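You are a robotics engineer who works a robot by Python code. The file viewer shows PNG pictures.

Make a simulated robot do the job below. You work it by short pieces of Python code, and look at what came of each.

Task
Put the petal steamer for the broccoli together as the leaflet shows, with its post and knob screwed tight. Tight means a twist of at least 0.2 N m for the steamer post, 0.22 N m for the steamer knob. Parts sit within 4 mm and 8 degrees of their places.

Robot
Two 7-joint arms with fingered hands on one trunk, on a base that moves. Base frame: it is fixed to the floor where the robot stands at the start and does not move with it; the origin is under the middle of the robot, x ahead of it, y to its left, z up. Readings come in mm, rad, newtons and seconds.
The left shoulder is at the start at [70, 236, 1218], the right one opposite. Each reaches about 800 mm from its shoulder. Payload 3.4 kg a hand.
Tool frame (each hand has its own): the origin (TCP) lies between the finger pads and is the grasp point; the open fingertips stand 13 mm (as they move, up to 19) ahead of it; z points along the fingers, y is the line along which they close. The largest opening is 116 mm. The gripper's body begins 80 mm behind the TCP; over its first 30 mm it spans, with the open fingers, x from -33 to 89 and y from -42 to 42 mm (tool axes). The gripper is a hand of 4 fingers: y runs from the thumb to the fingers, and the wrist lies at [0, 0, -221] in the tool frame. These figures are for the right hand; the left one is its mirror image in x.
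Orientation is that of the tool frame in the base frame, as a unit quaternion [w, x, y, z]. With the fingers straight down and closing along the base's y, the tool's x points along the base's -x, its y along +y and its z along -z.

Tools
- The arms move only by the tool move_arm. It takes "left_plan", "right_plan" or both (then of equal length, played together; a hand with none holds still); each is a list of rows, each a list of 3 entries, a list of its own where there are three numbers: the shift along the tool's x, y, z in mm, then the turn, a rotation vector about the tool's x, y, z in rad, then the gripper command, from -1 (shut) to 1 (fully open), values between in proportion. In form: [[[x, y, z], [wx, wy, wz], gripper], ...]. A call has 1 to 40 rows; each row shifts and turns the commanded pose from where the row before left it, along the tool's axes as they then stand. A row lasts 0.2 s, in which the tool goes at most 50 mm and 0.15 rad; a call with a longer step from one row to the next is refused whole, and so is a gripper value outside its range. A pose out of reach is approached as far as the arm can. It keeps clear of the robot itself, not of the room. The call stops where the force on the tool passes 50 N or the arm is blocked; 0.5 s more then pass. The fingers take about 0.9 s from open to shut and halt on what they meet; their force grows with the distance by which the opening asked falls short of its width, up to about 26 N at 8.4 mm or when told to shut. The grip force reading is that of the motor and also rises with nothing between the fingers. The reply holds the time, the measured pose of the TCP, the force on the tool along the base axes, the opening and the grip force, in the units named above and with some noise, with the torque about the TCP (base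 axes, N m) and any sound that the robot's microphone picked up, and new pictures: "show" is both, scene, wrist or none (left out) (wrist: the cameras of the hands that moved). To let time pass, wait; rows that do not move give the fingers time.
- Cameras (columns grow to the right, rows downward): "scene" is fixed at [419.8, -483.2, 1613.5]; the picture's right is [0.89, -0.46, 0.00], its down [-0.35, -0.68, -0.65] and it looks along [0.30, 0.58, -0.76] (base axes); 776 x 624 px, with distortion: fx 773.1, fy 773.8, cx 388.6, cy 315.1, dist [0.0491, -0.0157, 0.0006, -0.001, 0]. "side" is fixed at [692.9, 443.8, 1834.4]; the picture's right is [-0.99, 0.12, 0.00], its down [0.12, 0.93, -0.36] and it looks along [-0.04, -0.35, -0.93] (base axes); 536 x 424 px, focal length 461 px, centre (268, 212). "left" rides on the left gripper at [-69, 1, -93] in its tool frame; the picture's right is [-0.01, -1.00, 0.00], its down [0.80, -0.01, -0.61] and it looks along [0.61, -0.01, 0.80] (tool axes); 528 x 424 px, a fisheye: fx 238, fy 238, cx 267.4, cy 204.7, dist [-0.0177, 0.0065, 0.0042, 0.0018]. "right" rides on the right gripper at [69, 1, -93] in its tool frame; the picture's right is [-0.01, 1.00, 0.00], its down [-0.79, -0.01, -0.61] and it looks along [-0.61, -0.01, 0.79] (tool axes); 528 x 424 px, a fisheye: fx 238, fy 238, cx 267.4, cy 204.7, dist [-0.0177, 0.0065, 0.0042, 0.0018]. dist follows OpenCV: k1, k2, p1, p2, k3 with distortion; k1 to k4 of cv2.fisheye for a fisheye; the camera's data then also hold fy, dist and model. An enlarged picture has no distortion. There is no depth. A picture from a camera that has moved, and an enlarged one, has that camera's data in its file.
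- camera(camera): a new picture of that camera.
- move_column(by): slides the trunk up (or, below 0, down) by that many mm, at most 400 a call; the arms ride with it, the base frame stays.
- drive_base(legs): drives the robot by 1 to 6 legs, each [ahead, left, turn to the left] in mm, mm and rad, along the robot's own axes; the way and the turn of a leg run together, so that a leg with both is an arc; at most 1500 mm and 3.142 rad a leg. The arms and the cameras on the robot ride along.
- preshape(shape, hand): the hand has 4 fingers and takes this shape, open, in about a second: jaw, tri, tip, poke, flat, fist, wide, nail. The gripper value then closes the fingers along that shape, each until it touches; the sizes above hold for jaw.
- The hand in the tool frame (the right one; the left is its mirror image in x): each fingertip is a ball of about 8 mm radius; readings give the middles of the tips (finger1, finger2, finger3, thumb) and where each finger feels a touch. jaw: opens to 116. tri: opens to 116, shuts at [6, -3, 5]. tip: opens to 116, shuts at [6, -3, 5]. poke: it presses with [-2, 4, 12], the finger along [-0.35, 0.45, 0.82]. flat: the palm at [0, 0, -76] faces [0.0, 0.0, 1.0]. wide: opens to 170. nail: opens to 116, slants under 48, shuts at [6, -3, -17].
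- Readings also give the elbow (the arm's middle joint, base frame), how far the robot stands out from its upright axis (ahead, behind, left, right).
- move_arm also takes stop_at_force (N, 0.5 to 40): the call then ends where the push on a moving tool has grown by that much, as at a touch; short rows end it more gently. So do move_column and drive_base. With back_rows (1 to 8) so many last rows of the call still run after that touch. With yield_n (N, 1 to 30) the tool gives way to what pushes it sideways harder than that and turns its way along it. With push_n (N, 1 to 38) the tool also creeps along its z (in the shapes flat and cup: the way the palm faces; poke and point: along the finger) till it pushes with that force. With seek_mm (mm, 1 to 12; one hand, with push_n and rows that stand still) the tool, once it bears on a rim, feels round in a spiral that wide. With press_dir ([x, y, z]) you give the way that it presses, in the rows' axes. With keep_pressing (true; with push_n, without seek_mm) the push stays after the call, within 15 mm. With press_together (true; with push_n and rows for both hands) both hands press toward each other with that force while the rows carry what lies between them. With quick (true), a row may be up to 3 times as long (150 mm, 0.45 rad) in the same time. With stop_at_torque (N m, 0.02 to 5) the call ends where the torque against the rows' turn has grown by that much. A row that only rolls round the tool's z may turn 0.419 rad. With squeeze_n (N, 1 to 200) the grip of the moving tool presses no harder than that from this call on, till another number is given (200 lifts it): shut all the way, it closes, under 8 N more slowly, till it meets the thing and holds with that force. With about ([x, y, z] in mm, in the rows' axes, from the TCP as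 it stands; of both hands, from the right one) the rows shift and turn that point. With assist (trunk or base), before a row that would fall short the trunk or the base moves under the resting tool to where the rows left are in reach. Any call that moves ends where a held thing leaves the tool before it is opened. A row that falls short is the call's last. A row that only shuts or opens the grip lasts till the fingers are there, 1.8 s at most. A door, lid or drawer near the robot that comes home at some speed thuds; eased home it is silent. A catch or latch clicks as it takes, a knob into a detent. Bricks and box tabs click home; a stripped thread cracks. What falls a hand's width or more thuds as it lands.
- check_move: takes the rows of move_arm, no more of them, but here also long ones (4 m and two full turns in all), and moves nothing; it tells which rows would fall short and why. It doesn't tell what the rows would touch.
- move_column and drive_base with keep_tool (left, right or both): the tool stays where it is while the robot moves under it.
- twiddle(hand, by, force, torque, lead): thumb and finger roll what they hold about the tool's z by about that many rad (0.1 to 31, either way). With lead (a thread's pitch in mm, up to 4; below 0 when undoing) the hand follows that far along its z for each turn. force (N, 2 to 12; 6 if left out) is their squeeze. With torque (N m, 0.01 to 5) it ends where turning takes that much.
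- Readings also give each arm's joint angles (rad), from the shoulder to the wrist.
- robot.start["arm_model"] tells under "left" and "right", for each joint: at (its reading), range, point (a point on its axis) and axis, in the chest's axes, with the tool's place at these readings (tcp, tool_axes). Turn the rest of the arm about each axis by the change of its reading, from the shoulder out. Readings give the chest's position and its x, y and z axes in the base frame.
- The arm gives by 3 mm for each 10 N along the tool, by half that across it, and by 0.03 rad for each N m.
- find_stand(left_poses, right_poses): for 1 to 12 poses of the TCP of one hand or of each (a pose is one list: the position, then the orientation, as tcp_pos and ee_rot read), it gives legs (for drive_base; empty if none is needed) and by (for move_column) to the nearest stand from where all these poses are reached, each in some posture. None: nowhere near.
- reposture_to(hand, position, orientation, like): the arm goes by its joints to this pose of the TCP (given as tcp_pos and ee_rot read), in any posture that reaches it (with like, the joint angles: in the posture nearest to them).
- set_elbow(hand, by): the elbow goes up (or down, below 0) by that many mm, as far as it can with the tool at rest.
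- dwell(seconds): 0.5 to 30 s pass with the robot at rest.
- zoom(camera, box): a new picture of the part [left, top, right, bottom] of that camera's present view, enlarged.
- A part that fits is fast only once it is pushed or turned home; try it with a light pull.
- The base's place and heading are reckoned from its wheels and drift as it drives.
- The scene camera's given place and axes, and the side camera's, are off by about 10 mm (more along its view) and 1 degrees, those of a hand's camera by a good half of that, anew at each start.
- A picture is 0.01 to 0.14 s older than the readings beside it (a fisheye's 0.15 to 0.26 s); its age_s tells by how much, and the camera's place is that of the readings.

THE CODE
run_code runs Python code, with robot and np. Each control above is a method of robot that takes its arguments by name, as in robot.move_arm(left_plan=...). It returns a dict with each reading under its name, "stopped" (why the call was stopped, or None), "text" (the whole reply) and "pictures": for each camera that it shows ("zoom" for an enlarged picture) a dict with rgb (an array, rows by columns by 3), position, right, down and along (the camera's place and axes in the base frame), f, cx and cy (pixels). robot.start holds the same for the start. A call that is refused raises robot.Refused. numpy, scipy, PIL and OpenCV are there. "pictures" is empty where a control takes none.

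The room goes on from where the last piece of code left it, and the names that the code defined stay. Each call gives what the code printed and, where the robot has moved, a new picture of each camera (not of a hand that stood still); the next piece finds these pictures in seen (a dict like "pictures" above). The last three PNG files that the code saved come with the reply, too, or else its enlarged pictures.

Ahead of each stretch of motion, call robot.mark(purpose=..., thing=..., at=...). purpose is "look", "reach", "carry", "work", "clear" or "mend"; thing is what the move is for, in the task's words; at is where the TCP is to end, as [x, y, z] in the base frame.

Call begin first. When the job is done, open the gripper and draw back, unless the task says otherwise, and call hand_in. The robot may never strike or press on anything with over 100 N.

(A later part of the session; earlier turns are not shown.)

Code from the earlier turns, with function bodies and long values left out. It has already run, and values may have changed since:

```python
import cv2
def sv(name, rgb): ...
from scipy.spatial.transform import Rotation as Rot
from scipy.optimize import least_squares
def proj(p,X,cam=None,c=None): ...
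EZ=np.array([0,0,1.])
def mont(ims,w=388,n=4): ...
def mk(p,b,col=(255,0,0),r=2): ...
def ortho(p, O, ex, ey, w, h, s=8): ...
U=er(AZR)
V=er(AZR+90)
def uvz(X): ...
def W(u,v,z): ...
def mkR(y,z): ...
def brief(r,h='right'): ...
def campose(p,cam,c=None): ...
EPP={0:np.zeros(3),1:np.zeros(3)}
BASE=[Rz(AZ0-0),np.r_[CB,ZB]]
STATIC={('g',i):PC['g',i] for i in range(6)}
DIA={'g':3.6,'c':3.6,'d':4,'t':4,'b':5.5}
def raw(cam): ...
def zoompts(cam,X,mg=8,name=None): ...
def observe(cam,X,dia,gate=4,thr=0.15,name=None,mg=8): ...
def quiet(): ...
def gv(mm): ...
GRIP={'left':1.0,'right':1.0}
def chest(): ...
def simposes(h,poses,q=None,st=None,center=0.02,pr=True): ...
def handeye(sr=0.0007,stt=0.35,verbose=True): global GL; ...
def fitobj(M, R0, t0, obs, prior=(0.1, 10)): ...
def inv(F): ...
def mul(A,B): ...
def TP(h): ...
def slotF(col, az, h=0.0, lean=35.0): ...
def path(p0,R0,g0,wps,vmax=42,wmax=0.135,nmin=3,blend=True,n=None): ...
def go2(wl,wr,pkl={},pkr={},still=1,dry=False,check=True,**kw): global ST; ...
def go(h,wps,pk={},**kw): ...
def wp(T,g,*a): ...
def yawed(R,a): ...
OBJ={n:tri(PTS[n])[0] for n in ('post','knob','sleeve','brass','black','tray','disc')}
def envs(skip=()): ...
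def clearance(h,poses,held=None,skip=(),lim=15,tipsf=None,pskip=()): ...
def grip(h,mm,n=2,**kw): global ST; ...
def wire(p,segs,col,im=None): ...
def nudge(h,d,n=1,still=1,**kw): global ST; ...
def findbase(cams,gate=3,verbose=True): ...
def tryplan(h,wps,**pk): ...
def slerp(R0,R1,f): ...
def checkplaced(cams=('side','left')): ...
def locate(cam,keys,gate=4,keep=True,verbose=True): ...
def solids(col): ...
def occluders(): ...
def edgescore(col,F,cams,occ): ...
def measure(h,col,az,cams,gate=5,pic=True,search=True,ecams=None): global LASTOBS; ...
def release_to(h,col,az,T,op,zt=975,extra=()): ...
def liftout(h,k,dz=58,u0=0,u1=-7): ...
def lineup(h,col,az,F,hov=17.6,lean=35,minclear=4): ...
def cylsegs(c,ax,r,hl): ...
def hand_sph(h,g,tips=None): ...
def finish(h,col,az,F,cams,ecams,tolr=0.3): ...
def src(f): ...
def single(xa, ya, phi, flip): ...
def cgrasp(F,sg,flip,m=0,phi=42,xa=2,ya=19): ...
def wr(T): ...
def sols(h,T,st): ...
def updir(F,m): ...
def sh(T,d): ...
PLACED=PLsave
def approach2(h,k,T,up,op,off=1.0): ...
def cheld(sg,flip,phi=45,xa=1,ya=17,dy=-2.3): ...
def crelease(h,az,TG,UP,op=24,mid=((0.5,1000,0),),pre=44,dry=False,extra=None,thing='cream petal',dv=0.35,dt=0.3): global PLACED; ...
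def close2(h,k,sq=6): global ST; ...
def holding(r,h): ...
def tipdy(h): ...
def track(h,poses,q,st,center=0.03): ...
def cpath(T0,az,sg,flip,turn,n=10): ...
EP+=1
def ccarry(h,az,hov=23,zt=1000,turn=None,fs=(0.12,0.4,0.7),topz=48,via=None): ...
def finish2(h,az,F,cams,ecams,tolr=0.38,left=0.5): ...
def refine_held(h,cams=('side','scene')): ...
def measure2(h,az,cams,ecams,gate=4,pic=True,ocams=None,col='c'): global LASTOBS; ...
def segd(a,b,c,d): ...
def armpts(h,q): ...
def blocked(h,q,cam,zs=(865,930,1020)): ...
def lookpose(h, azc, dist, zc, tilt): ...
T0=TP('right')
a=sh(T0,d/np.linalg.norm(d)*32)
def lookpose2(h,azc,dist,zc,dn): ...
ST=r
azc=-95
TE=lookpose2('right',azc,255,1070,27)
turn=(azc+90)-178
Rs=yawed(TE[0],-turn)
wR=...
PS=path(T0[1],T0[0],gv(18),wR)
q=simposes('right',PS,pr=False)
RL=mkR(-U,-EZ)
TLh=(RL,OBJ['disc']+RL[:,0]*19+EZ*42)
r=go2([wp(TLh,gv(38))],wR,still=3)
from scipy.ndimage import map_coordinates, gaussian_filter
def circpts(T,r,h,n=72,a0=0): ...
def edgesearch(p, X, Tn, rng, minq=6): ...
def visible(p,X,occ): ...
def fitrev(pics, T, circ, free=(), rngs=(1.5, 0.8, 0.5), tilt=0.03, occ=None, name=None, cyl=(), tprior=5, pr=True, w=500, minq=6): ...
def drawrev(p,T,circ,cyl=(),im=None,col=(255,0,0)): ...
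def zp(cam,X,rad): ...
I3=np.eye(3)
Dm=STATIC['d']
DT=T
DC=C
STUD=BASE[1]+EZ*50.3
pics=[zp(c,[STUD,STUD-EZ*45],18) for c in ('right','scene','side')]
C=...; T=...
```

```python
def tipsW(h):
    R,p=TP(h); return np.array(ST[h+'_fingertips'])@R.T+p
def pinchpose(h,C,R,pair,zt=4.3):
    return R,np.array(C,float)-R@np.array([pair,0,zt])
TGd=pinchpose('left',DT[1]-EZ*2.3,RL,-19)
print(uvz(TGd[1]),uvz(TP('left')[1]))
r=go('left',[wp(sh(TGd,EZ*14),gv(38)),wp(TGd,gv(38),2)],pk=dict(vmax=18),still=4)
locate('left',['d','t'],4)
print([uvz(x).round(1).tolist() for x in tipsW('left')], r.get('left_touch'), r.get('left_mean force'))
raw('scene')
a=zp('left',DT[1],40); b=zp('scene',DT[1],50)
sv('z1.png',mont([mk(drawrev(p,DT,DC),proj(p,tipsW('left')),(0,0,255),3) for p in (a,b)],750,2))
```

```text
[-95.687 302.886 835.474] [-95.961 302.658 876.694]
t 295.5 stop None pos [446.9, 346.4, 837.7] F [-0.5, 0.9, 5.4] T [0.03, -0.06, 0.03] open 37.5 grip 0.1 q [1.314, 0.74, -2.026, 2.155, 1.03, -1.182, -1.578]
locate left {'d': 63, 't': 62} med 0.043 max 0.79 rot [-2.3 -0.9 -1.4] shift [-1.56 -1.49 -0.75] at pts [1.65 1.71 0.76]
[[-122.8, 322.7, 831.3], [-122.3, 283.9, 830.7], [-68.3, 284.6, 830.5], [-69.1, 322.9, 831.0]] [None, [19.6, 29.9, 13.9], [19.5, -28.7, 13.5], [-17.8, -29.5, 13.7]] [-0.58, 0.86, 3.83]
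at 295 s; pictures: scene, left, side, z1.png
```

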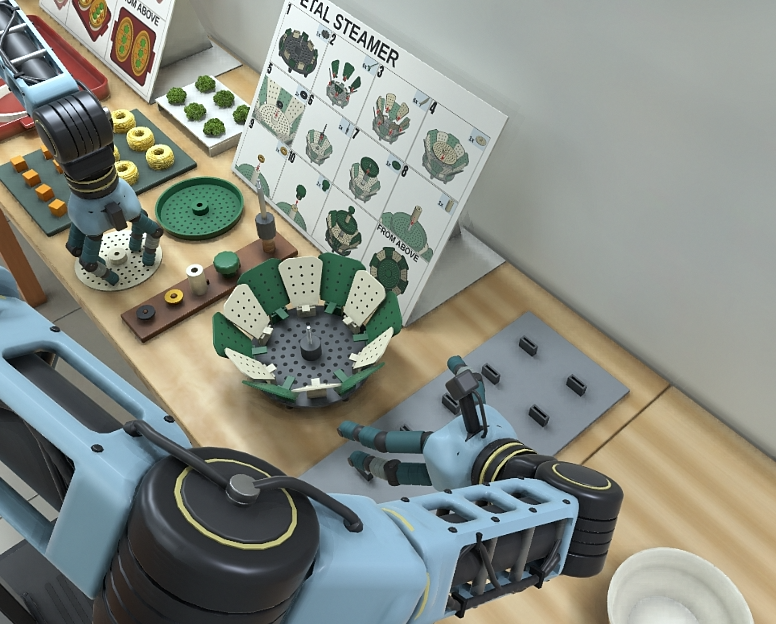

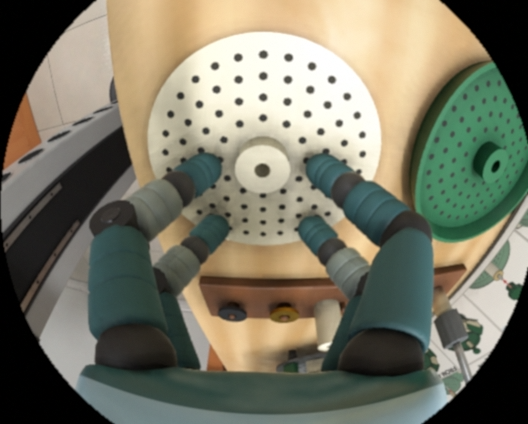

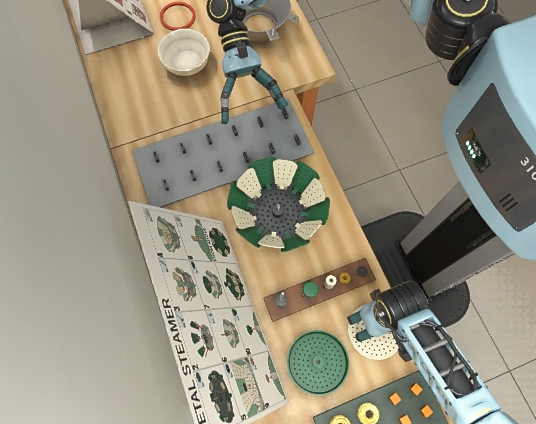

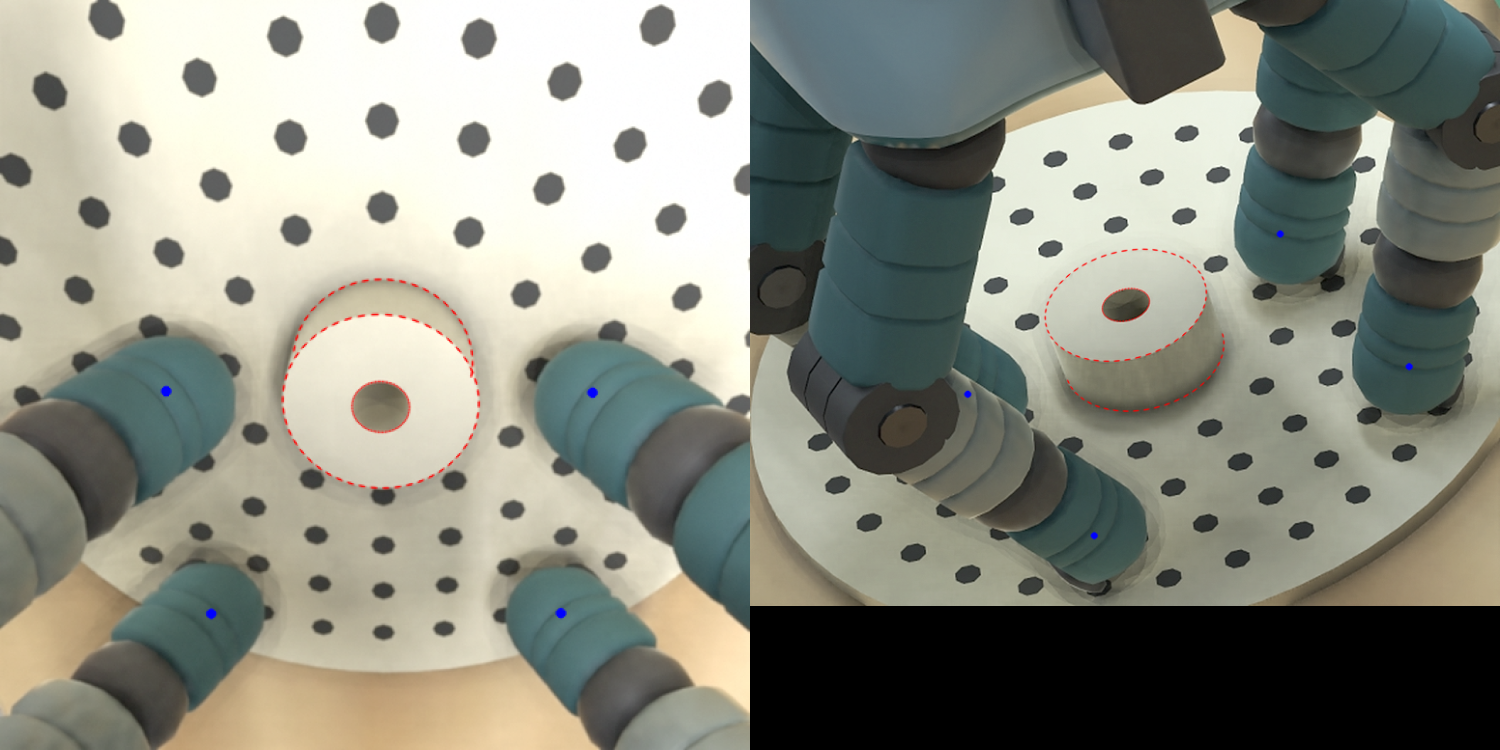

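```python
R_=TP('left')[0]; d=[float(x) for x in R_.T@(EZ*0.9-V*0.5)]
r=robot.move_arm(left_plan=[[d,[0,0,0],-1]]+[[[0,0,0],[0,0,0],-1]]*5,squeeze_n=14); GRIP['left']=-1; ST=r; brief(r,'left')
print(r['left_fingertips'],r.get('left_touch'),r.get('left_mean force'))
raw('scene'); raw('left')
a=zp('left',DT[1],40); b=zp('scene',DT[1],50)
sv('z1.png',mont([drawrev(p,DT,DC) for p in (a,b)],750,2))
```

```text
t 297.2 stop None pos [447.0, 346.3, 837.3] F [0.5, 0.2, -0.4] T [-0.02, 0.02, 0.0] open 13.8 grip 9.7 q [1.312, 0.742, -2.025, 2.155, 1.03, -1.183, -1.569]
[[-19.1, 19.3, 3.8], [19.3, 4.6, 4.4], [18.8, -6.0, 4.1], [-19.3, -14.9, 4.1]] [[-20.4, 13.1, 3.5], None, None, [-20.2, -10.8, 4.9]] [0.03, -0.02, 1.9]
at 297 s; pictures: scene, left, side, z1.png
```

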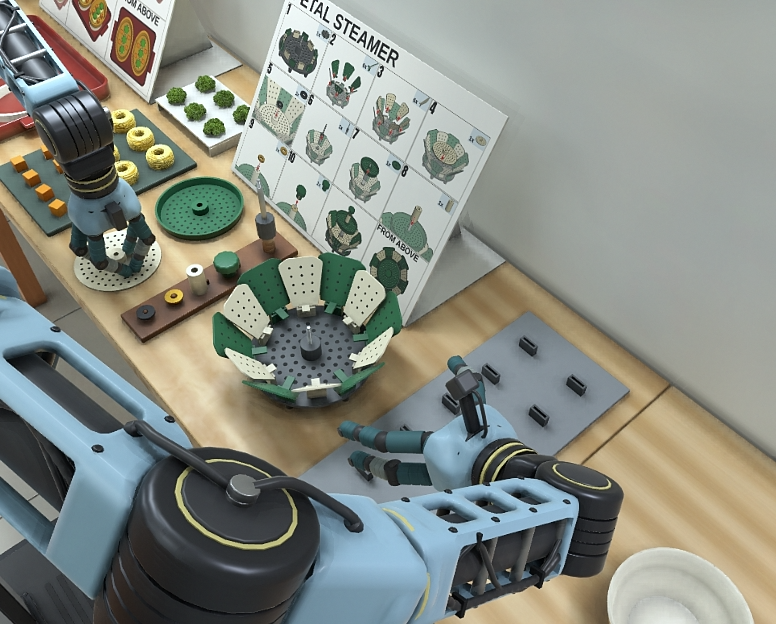

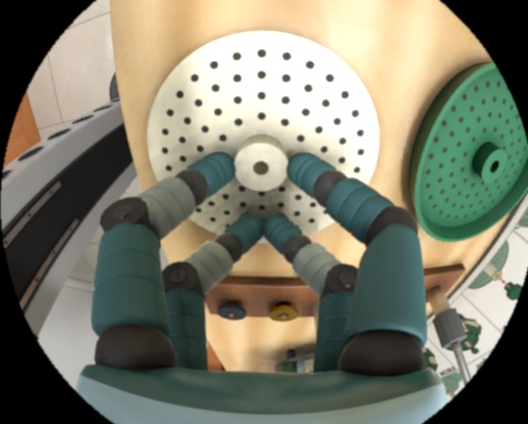

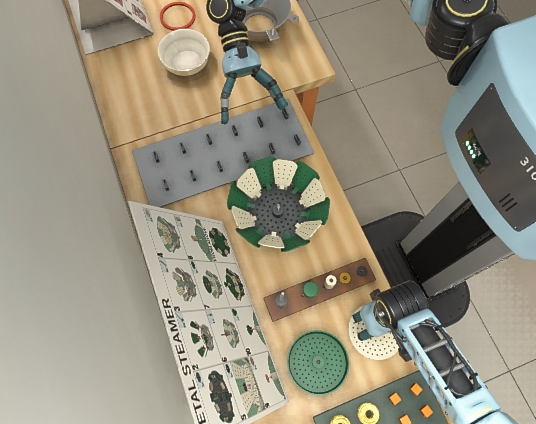

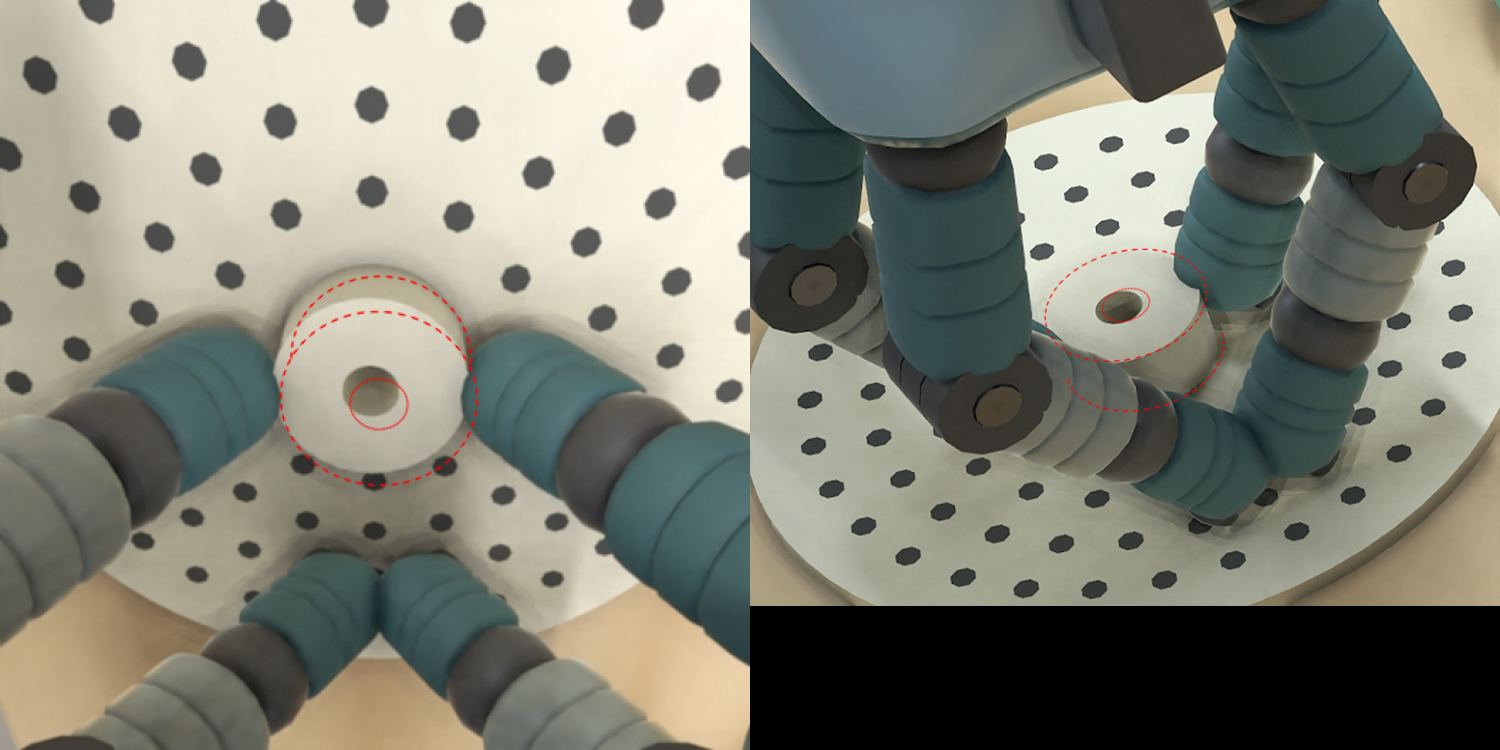

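```python
DM=STATIC.pop('d')-DT[1]   # the disc's holes about the middle of its hub's top
T0=TP('left')
robot.mark(purpose="carry", thing="perforated disc", at=[float(x) for x in W(1,-20,878)])
r=go('left',[wp(sh(T0,EZ*10),-1,4),wp(sh(T0,EZ*62),-1,1.3)],still=3)
print(r['left_fingertips'],r.get('left_touch'),r.get('left_mean force'))
def findholes(M,T,cams,dia,gate=3,prior=(0.1,10),pr=True):
    obs=[]
    for c in cams:
        o=observe(c,M@T[0].T+T[1],dia,gate)
        if o is not None and len(o[1])>=5: obs.append(o)
    R,t,e=fitobj(M,T[0],T[1],obs,prior)
    if pr: print([(o[0]['cam'],len(o[1])) for o in obs],'med %.3f max %.2f'%(np.median(e),e.max()),'at',uvz(t).round(2),'tilt (u,v) deg',np.degrees([R[:,2]@U,R[:,2]@V]).round(2))
    return R,t
raw('scene'); raw('side'); locate('left',['t'],4,keep=False)
HD=mul(inv(T0),(I3,DT[1]))
Fd=findholes(DM,mul(TP('left'),HD),['left','scene'],DIA['d'],gate=3.5)
HD=mul(inv(TP('left')),Fd); print(HD[1])
quiet()
```

```text
t 298.9 stop None pos [446.7, 348.1, 898.0] F [-0.7, 0.3, -0.9] T [-0.02, 0.01, 0.04] open 13.3 grip 7.1 q [1.424, 0.806, -1.943, 2.292, 1.166, -1.292, -1.576]
[[-19.1, 19.3, 3.8], [18.6, 5.8, 3.6], [18.8, -6.0, 4.1], [-19.4, -16.6, 4.5]] [[-20.5, 13.0, 4.9], None, None, [-20.0, -11.0, 3.7]] [-0.06, 0.11, -0.33]
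locate left {'t': 81} med 0.017 max 0.30 rot [-1.8  0.8  2.6] shift [-0.47 -1.4  -1.35] at pts [0.04 1.81 0.97]
[('left', 56), ('scene', 37)] med 0.045 max 0.67 at [-96.5  323.66 893.7 ] tilt (u,v) deg [ 0.62 -0.12]
[-19.554   0.793   2.806]
at 299 s; pictures: scene, left, side
```

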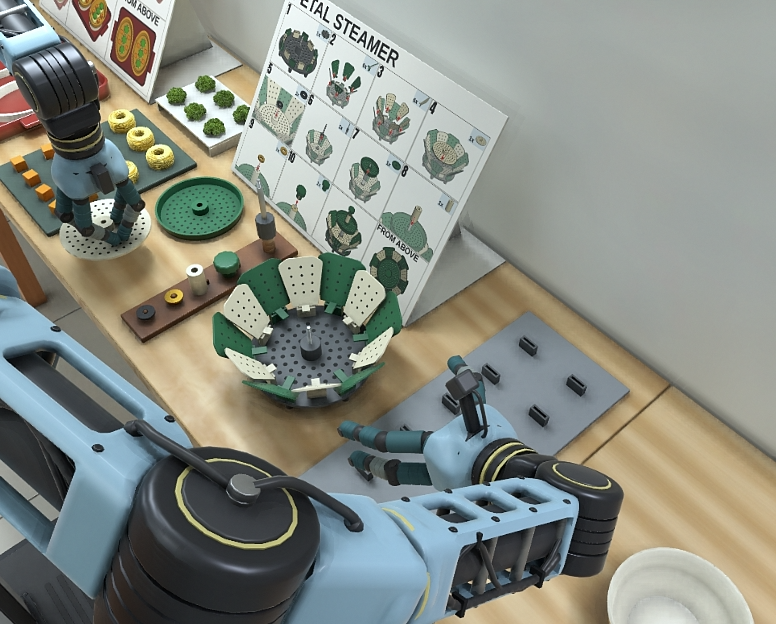

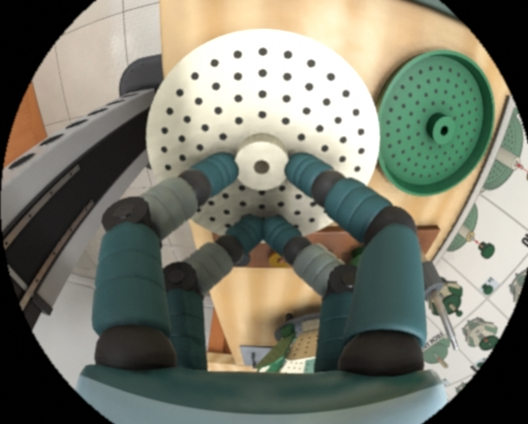

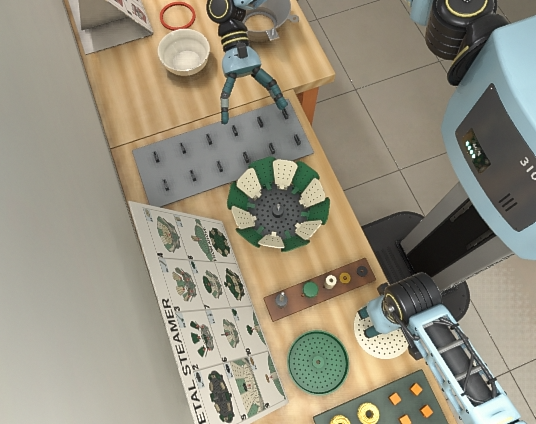

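```python
r=robot.drive_base(legs=[[0,-95,0]],keep_tool='right'); ST=r; print(r['stopped'],r.get('left_touch'),r['robot x, y, heading'])
EP+=1; EPP[EP]=EPP[EP-1].copy()
raw('side'); raw('scene'); findbase(['side','scene'])
locate('left',['t'],5); locate('right',['b'],5)
handeye(sr=0.001,stt=0.7)
raw('left'); locate('left',['t'],4,keep=False)
print(uvz(chest()[1]),uvz(TP('left')[1]),uvz(TP('right')[1]))
Fd=findholes(DM,mul(TP('left'),HD),['left','scene'],DIA['d'],gate=3.5); HD=mul(inv(TP('left')),Fd); print(HD[1])
def level(F,C):
    # F made upright with the least turn, its origin at C
    z=F[0][:,2]; ax=np.cross(z,EZ); return Rot.from_rotvec(ax).as_matrix()@F[0],np.array(C,float)
def stud(): return BASE[1]+EZ*50.5
TI=mul(level(Fd,stud()+EZ*(14+5)),inv(HD)); T0=TP('left')
w=[(T0[1]+(TI[1]-T0[1])*0.25*np.array([1,1,0])+EZ*52,T0[0],-1),(T0[1]+(TI[1]-T0[1])*0.7*np.array([1,1,0])+EZ*58,TI[0],-1),wp(sh(TI,EZ*30),-1),wp(TI,-1,2.2)]
ok,t,PS=tryplan('left',w,vmax=36); print(ok,t); simposes('left',PS); clearance('left',PS,lim=30)
E=envs(); DP=np.vstack([circpts(None,rr,-14,60)[0] for rr in (57,45,30,15)])
print([min((round(float(T.query((DP@HD[0].T+HD[1])@R.T+p)[0].min()),1),str(k)) for k,T in E.items()) for p,R,g in PS])
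quiet()
```

```text
None [[-19.8, 13.3, 4.1], None, None, [-20.6, -10.8, 4.0]] [203.2, 60.5, 0.233]
base moved [-0. -0.  0.] [('side', 45), ('scene', 42)] med 0.037 now [  1.13  -1.16 841.71]
locate left {'t': 60} med 0.017 max 0.25 rot [-2.1 -0.2 -1.5] shift [-0.82 -1.77 -0.75] at pts [0.98 2.   0.98]
locate right {'b': 38} med 0.019 max 0.73 rot [ 0.5 -0.3  0. ] shift [ 0.84 -1.93 -0.84] at pts [-0.73  1.83  0.71]
left [ 0.1 -7.9 -4.   3.2 -2.2  2.4] sd [0.5 0.6 0.6 0.2 0.5 0.4]
right [-6.2 -0.3 10.6  2.4  0.3 -3.2] sd [0.4 0.5 0.6 0.2 0.3 0.4]
GL [-0.2 -0.3 -0. ] {0: [-1.6, 2.0, 4.2], 1: [-2.0, 4.0, 10.4], 2: [-0.7, 3.6, 9.8], 3: [0.5, 4.4, 12.1], 4: [0.9, 3.3, 12.9]}
   right 3 [ 0.25  0.97 -0.55  0.31 -0.87 -0.17]
   left 3 [-1.5  -0.92 -1.3  -1.01 -0.62 -0.57]
   left 4 [-1.3  -0.65 -0.79 -0.51  0.3  -0.59]
   right 4 [ 0.5  -0.01  0.95  0.55 -0.23 -0.83]
locate left {'t': 61} med 0.015 max 0.24 rot [-1.2 -0.7 -0.8] shift [-0.5   0.28 -0.59] at pts [ 0.64 -0.08  0.78]
[-397.595   81.537 1254.385] [-95.829 209.808 897.135] [ -18.545 -202.729  964.387]
[('left', 56), ('scene', 35)] med 0.094 max 0.74 at [-97.12 229.26 894.5 ] tilt (u,v) deg [ 0.05 -0.13]
[-19.456   1.128   2.657]
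True every row is in reach
1 [ 1.44  0.76 -1.9   2.27  1.22 -1.31 -1.57] 0.0 wrist d 298 elbow [-120.  488. 1217.]
2 [ 1.46  0.69 -1.85  2.23  1.28 -1.35 -1.56] 0.0 wrist d 306 elbow [-108.  473. 1222.]
3 [ 1.49  0.61 -1.8   2.18  1.35 -1.38 -1.54] 0.0 wrist d 320 elbow [ -94.  452. 1228.]
4 [ 1.49  0.5  -1.77  2.08  1.39 -1.4  -1.54] 0.0 wrist d 342 elbow [ -81.  426. 1228.]
5 [ 1.48  0.39 -1.75  1.97  1.42 -1.41 -1.54] 0.0 wrist d 369 elbow [ -71.  397. 1227.]
6 [ 1.48  0.28 -1.73  1.84  1.44 -1.42 -1.56] 0.0 wrist d 396 elbow [ -64.  368. 1226.]
7 [ 1.47  0.17 -1.72  1.7   1.45 -1.42 -1.59] 0.0 wrist d 425 elbow [ -60.  337. 1223.]
8 [ 1.46  0.06 -1.71  1.54  1.46 -1.42 -1.63] 0.0 wrist d 454 elbow [ -60.  306. 1219.]
9 [ 1.44 -0.05 -1.71  1.39  1.46 -1.41 -1.68] 0.0 wrist d 480 elbow [ -63.  278. 1214.]
10 [ 1.41 -0.07 -1.73  1.35  1.45 -1.39 -1.7 ] 0.0 wrist d 487 elbow [ -66.  272. 1208.]
11 [ 1.39 -0.08 -1.74  1.33  1.44 -1.38 -1.7 ] 0.0 wrist d 489 elbow [ -67.  270. 1203.]
12 [ 1.38 -0.08 -1.75  1.32  1.43 -1.37 -1.7 ] 0.0 wrist d 491 elbow [ -67.  269. 1200.]
left clearances {('hand', ('placed', 'c', 118)): (28.5, 5), ('hand', 'stud'): (7.0, 12)}
[(22.8, 'sleeve'), (39.8, 'sleeve'), (33.7, "('placed', 'g', 88)"), (23.4, "('placed', 'c', 118)"), (25.7, "('placed', 'c', 118)"), (27.1, "('placed', 'c', 118)"), (26.3, "('placed', 'c', 118)"), (25.9, "('placed', 'c', 118)"), (33.8, 'stud'), (22.8, 'stud'), (14.0, 'stud'), (11.2, 'stud')]
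at 302 s; pictures: scene, left, side
```

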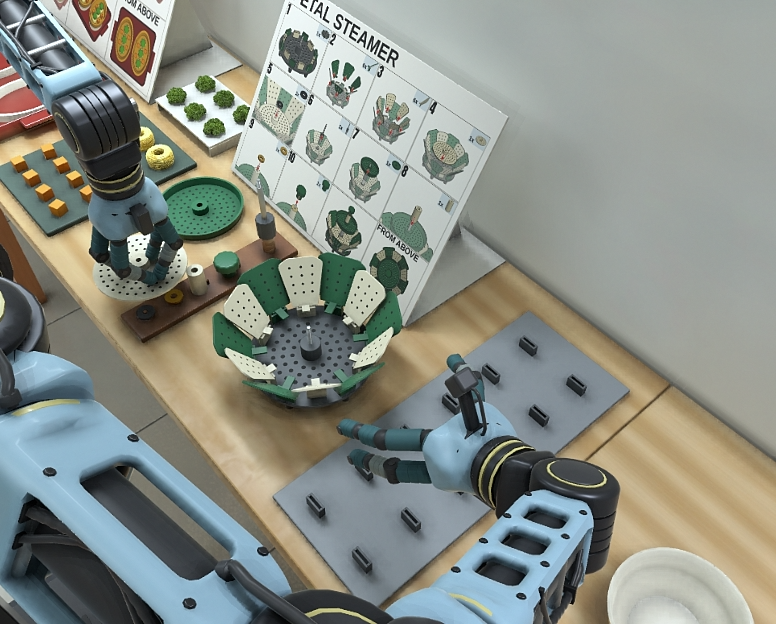

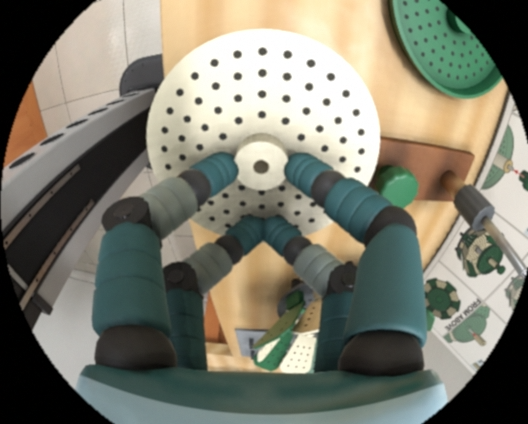

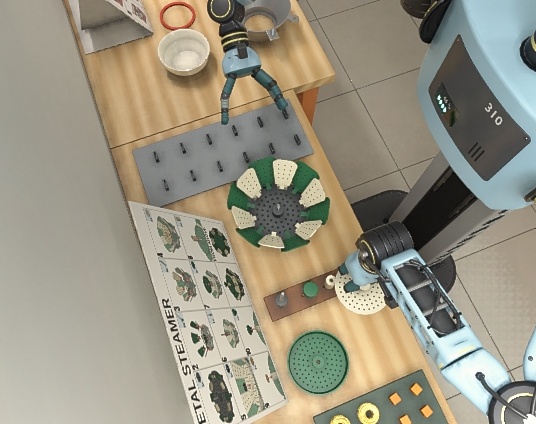

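```python
r=go('left',w,pk=dict(vmax=36),still=4)
print(r.get('left_touch'))
raw('scene'); raw('side')
Fd=findholes(DM,mul(TP('left'),HD),['scene','side','right'],DIA['d'],gate=3.5)
B=Fd[1]-Fd[0][:,2]*14; print('hole bottom from stud top (u,v,z)',(uvz(B)-uvz(stud())).round(2))
pics=[zp(c,Fd[1],30) for c in ('right','scene','side')]
sv('z1.png',mont([wire(p,[(stud(),stud()-EZ*30)],(0,255,0),drawrev(p,Fd,DC)) for p in pics],500,3))
```

```text
t 304.9 stop None pos [616.9, 55.7, 915.8] F [-1.3, 0.1, -0.3] T [-0.02, -0.01, 0.0] open 12.7 grip 6.4 q [1.377, -0.07, -1.735, 1.344, 1.412, -1.384, -1.693]
[[-20.5, 13.0, 2.9], None, None, [-20.9, -11.3, 4.8]]
[('scene', 30), ('side', 36), ('right', 39)] med 0.092 max 0.95 at [  1.96   1.04 911.85] tilt (u,v) deg [ 0.6 -0.1]
hole bottom from stud top (u,v,z) [0.68 2.22 5.64]
at 305 s; pictures: scene, left, side, z1.png
```

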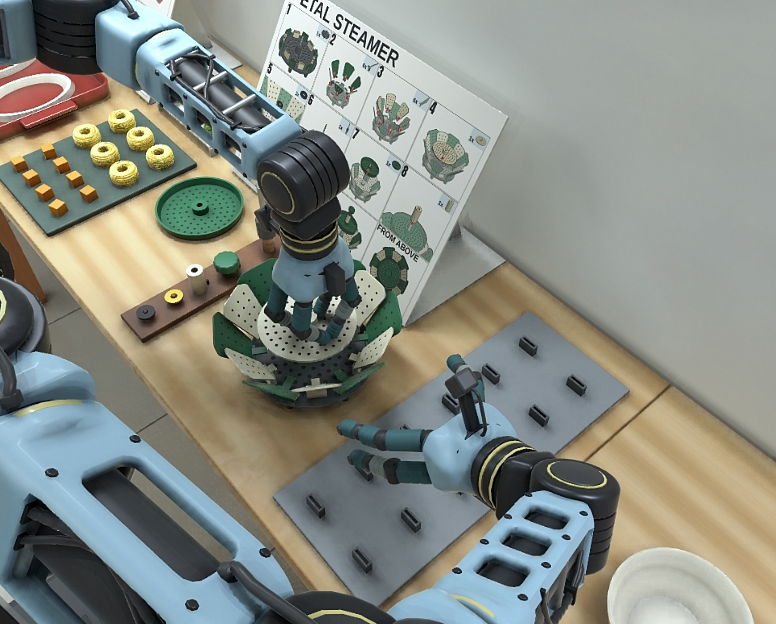

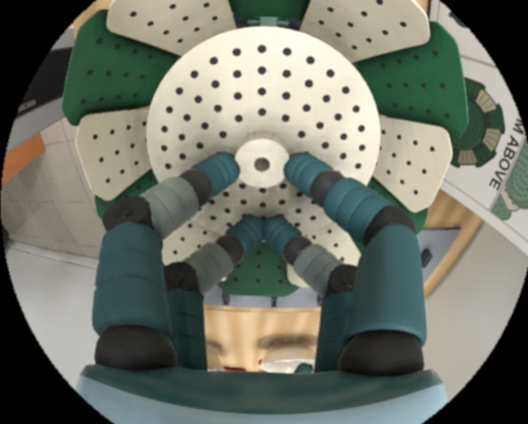

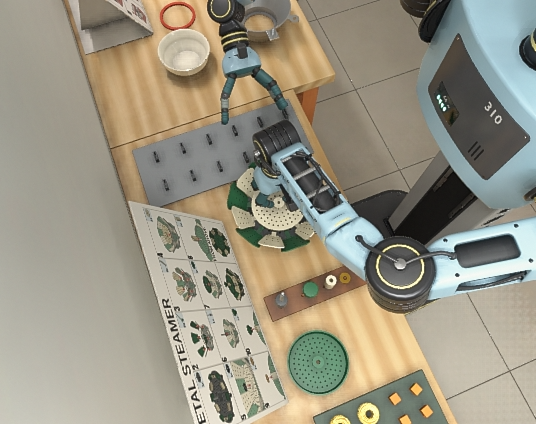

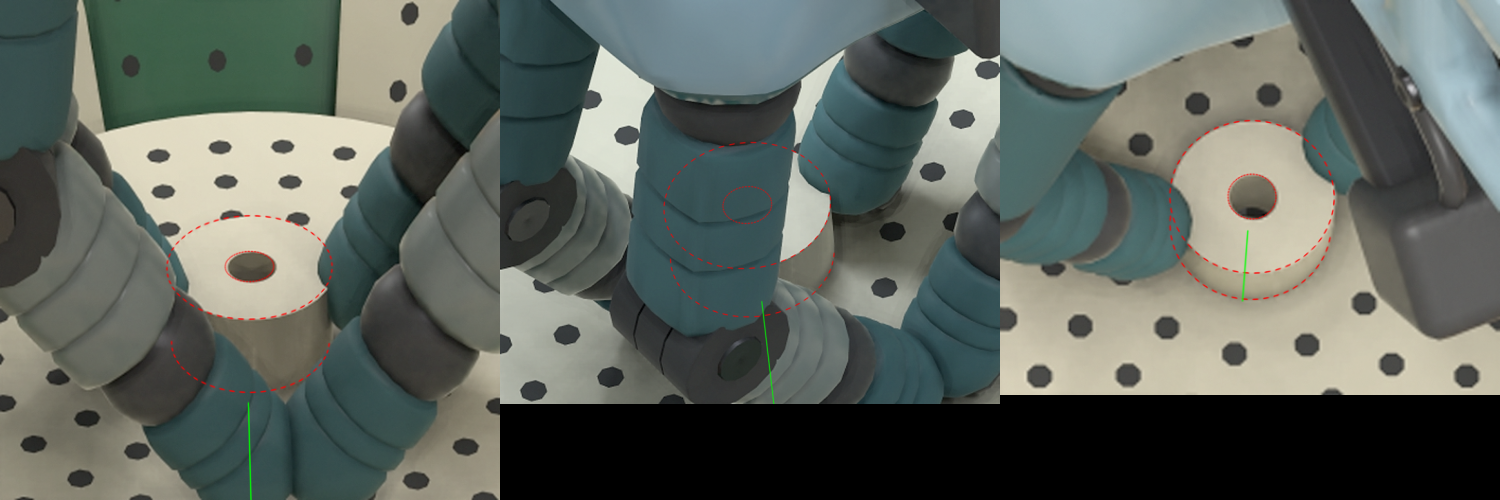

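```python
def discoff():
    global Fd,HD
    raw('scene'); raw('side')
    Fd=findholes(DM,mul(TP('left'),HD),['scene','side','right'],DIA['d'],gate=3.0)
    d=Fd[1]-Fd[0][:,2]*14-stud(); print('hole bottom from stud top',np.array([d@U,d@V,d[2]]).round(2)); return d
d=B-stud(); HD=mul(inv(TP('left')),Fd)
r=nudge('left',[-d[0],-d[1],1.8-d[2]],n=2,still=4); d=discoff()
def sink(h,steps,lat=(0,0),stop=2.5,still=3,**kw):
    global ST
    R=TP(h)[0]; rows=[[[float(x) for x in R.T@np.array([lat[0]*(i==0),lat[1]*(i==0),-z])],[0,0,0],GRIP[h]] for i,z in enumerate(steps)]+[[[0,0,0],[0,0,0],GRIP[h]]]*still
    r=robot.move_arm(**{h+'_plan':rows},stop_at_force=stop,**kw); ST=r; brief(r,h); raw(h); print('mean force',r.get(h+'_mean force'),r.get(h+'_touch')); return r
if np.hypot(d[0],d[1])<0.9:
    tot=d[2]+30.1-0.8
    r=sink('left',[1.0,1.2,1.5,2.0]+[(tot-5.7-2)/6]*6+[2.0],lat=-d[:2]*0.7)
    d=discoff()
quiet()
```

```text
t 306.3 stop None pos [617.9, 52.2, 910.8] F [-0.9, -0.4, -0.5] T [-0.01, -0.01, 0.01] open 12.7 grip 6.2 q [1.367, -0.086, -1.74, 1.323, 1.407, -1.377, -1.696]
[('scene', 31), ('side', 36), ('right', 37)] med 0.184 max 1.14 at [  1.67  -2.51 906.61] tilt (u,v) deg [ 0.62 -0.08]
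hole bottom from stud top [ 0.39 -1.33  0.4 ]
at 306 s; pictures: scene, left, side
```

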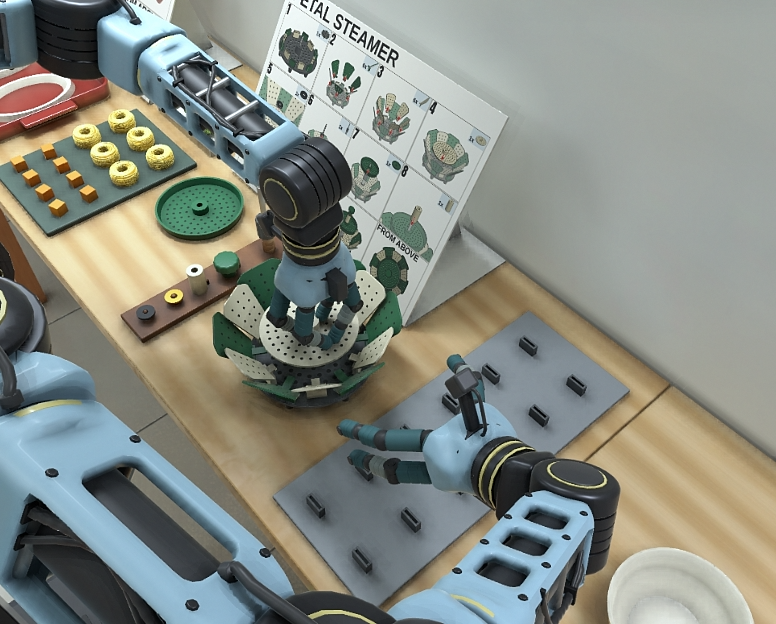

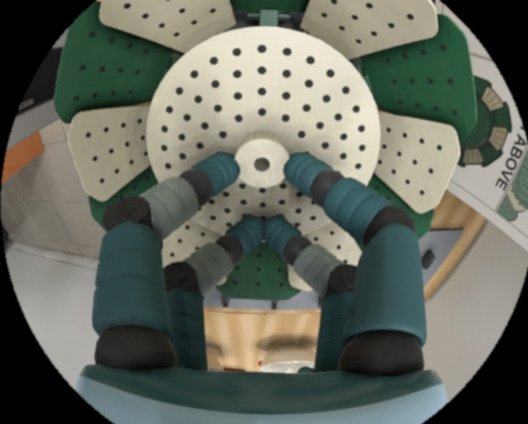

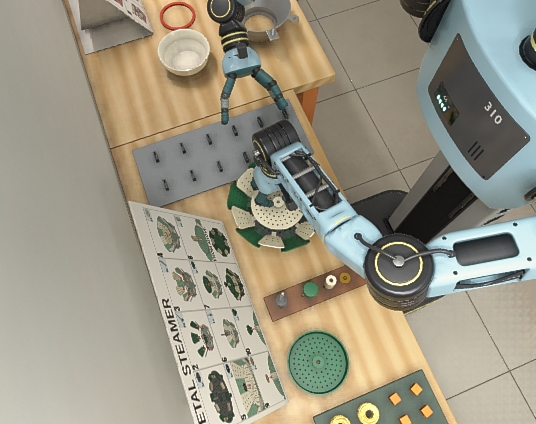

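```python
def discoff():
    global Fd,HD
    raw('scene'); raw('side')
    Fd=findholes(DM,Fd if np.linalg.norm(Fd[1]-mul(TP('left'),HD)[1])<2.5 else mul(TP('left'),HD),['scene','side'],DIA['d'],gate=3.0)
    d=Fd[1]-Fd[0][:,2]*14-stud(); print('hole bottom from stud top',np.array([d@U,d@V,d[2]]).round(2)); return d
d=discoff()
try: findbase(['scene','side'])
except Exception as e: print(e)
quiet()
```

```text
[('scene', 31), ('side', 36)] med 0.069 max 0.95 at [  1.56  -2.49 906.7 ] tilt (u,v) deg [ 0.65 -0.04]
hole bottom from stud top [ 0.27 -1.33  0.49]
base moved [ 0.02 -0.02  0.  ] [('scene', 6)] med 0.017 now [  1.14  -1.18 841.71]
at 306 s; pictures: none, as the robot has not moved
```

```python
r=nudge('left',[-d[0]*0.85,-d[1]*0.85,0],n=1,still=4); d=discoff()
if np.hypot(d[0],d[1])<0.9:
    tot=d[2]+30.1-1.0
    r=sink('left',[0.8,1.0,1.5,2.0]+[(tot-5.3-2)/6]*6+[2.0],lat=-d[:2]*0.5)
    d=discoff()
quiet()
```

```text
t 307.3 stop None pos [616.7, 53.1, 911.7] F [-0.1, -0.1, -0.8] T [-0.03, 0.01, -0.04] open 12.7 grip 6.3 q [1.367, -0.079, -1.74, 1.332, 1.405, -1.379, -1.695]
[('scene', 31), ('side', 35)] med 0.042 max 1.00 at [  0.98  -0.87 907.2 ] tilt (u,v) deg [ 0.62 -0.02]
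hole bottom from stud top [-0.31  0.32  0.99]
t 310.3 stop None pos [616.6, 53.0, 881.5] F [-0.1, -0.9, -0.3] T [0.01, 0.07, 0.0] open 12.7 grip 6.4 q [1.33, -0.099, -1.796, 1.279, 1.391, -1.316, -1.709]
mean force [0.28, -0.23, -0.48] [[-21.6, 12.3, 4.5], None, None, [-20.9, -11.4, 4.3]]
[('scene', 30), ('side', 35)] med 0.040 max 0.80 at [  0.48  -0.94 876.6 ] tilt (u,v) deg [ 0.54 -0.01]
hole bottom from stud top [ -0.79   0.25 -29.61]
at 310 s; pictures: scene, left, side
```

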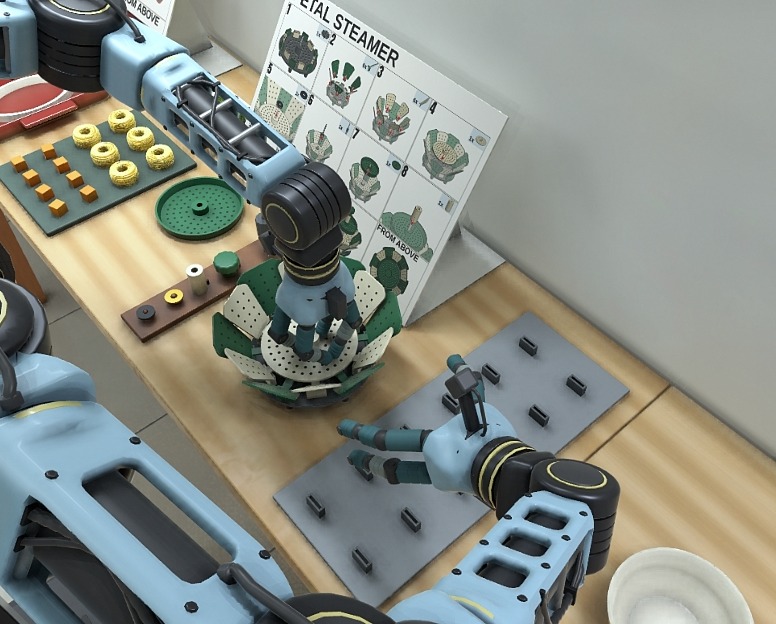

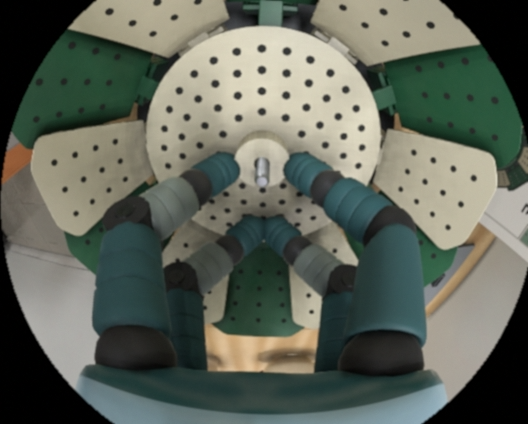

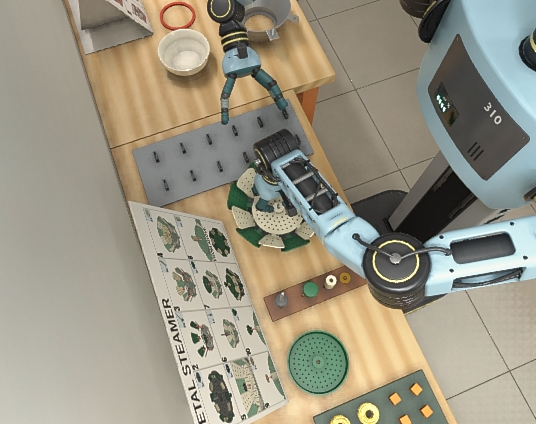

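```python
raw('scene'); raw('side')
PART={}
ims=[]
def fitpart(nm,T,circ,cyl=(),free=(),cams=('scene','side'),rad=18,pts=None,**kw):
    pics=[zp(c,T[1] if pts is None else pts,rad) for c in cams]
    print(nm,end=' '); T,C,Y=fitrev(pics,T,circ,free=free,cyl=cyl,tilt=0.002,**kw); PART[nm]=(T,C,Y); ims.extend(drawrev(p,T,C,Y) for p in pics)
fitpart('brass',(I3,OBJ['brass']),[[12,0,'full'],[4.4,0,'full'],[12,-3.5,'near']],free=[(0,0),(1,0),(2,1)])
fitpart('black',(I3,OBJ['black']),[[12,0,'full'],[3.5,0,'full'],[12,-3.5,'near']],free=[(0,0),(1,0),(2,1)],cams=('scene',),tprior=0.3)
fitpart('sleeve',(I3,OBJ['sleeve']),[[10.5,0,'full'],[4.4,0,'full'],[10.5,-40,'near']],free=[(0,0),(1,0),(2,1)],pts=[OBJ['sleeve'],OBJ['sleeve']-EZ*40],rad=15,rngs=(3,1.5,0.6))
fitpart('tray',(I3,OBJ['tray']),[[12,0,'full'],[4.4,0,'full'],[12,-11,'near']],free=[(0,0),(1,0),(2,1)])
sv('z1.png',mont(ims,450,4))
p=zp('scene',[OBJ['post'],OBJ['post']-EZ*128],20); o=campose(p,'scene')[1]; d=OBJ['post']-o; d[2]=0; d/=np.linalg.norm(d); ex=np.cross(d,EZ)
im=ortho(p,OBJ['post']-EZ*60,ex,EZ,60,160,7)
for z in range(820,970,10): y=int((OBJ['post'][2]-60+80-z)*7); cv2.line(im,(0,y),(40,y),(255,0,0),1); cv2.putText(im,str(z),(42,y+4),0,0.45,(255,0,0),1)
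for x in range(-20,21,5): cv2.line(im,(210+x*7,0),(210+x*7,12),(255,0,0),1)
p2=zp('scene',[OBJ['knob'],OBJ['knob']-EZ*30],26); im2=ortho(p2,OBJ['knob']-EZ*10,ex,EZ,60,80,14)
for z in range(810,890,5): y=int((OBJ['knob'][2]-10+40-z)*14); cv2.line(im2,(0,y),(40,y),(255,0,0),1); cv2.putText(im2,str(z),(42,y+4),0,0.45,(255,0,0),1)
sv('z2.png',np.hstack([im,im2])); print('elev',np.degrees(np.arctan2(o[2]-880,np.linalg.norm((OBJ['post']-o)[:2]))),np.degrees(np.arctan2(o[2]-845,np.linalg.norm((OBJ['knob']-o)[:2]))))
```

```text
brass fit {'scene': 175, 'side': 175} med 0.03, 0 over 0.3; at [-79.02 195.03 840.28] tilt (u,v) deg [ 0.02 -0.04] [[np.float64(11.96), 0], [np.float64(4.56), 0], [12, np.float64(0.07)]] []
black fit {'scene': 175} med 0.01, 7 over 0.3; at [-121.27  194.05  841.42] tilt (u,v) deg [0.02 0.04] [[np.float64(11.95), 0], [np.float64(3.46), 0], [12, np.float64(0.08)]] []
sleeve fit {'scene': 162, 'side': 161} med 0.06, 20 over 0.3; at [-42.8  192.76 867.26] tilt (u,v) deg [-0.08 -0.4 ] [[np.float64(10.96), 0], [np.float64(4.56), 0], [10.5, np.float64(-38.51)]] []
tray fit {'scene': 177, 'side': 175} med 0.04, 9 over 0.3; at [ 46.77 334.49 833.37] tilt (u,v) deg [-0.18  0.01] [[np.float64(12.16), 0], [np.float64(4.57), 0], [12, np.float64(-11.22)]] []
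elev 42.47587596026436 45.04245887033824
at 310 s; pictures: z1.png, z2.png
```

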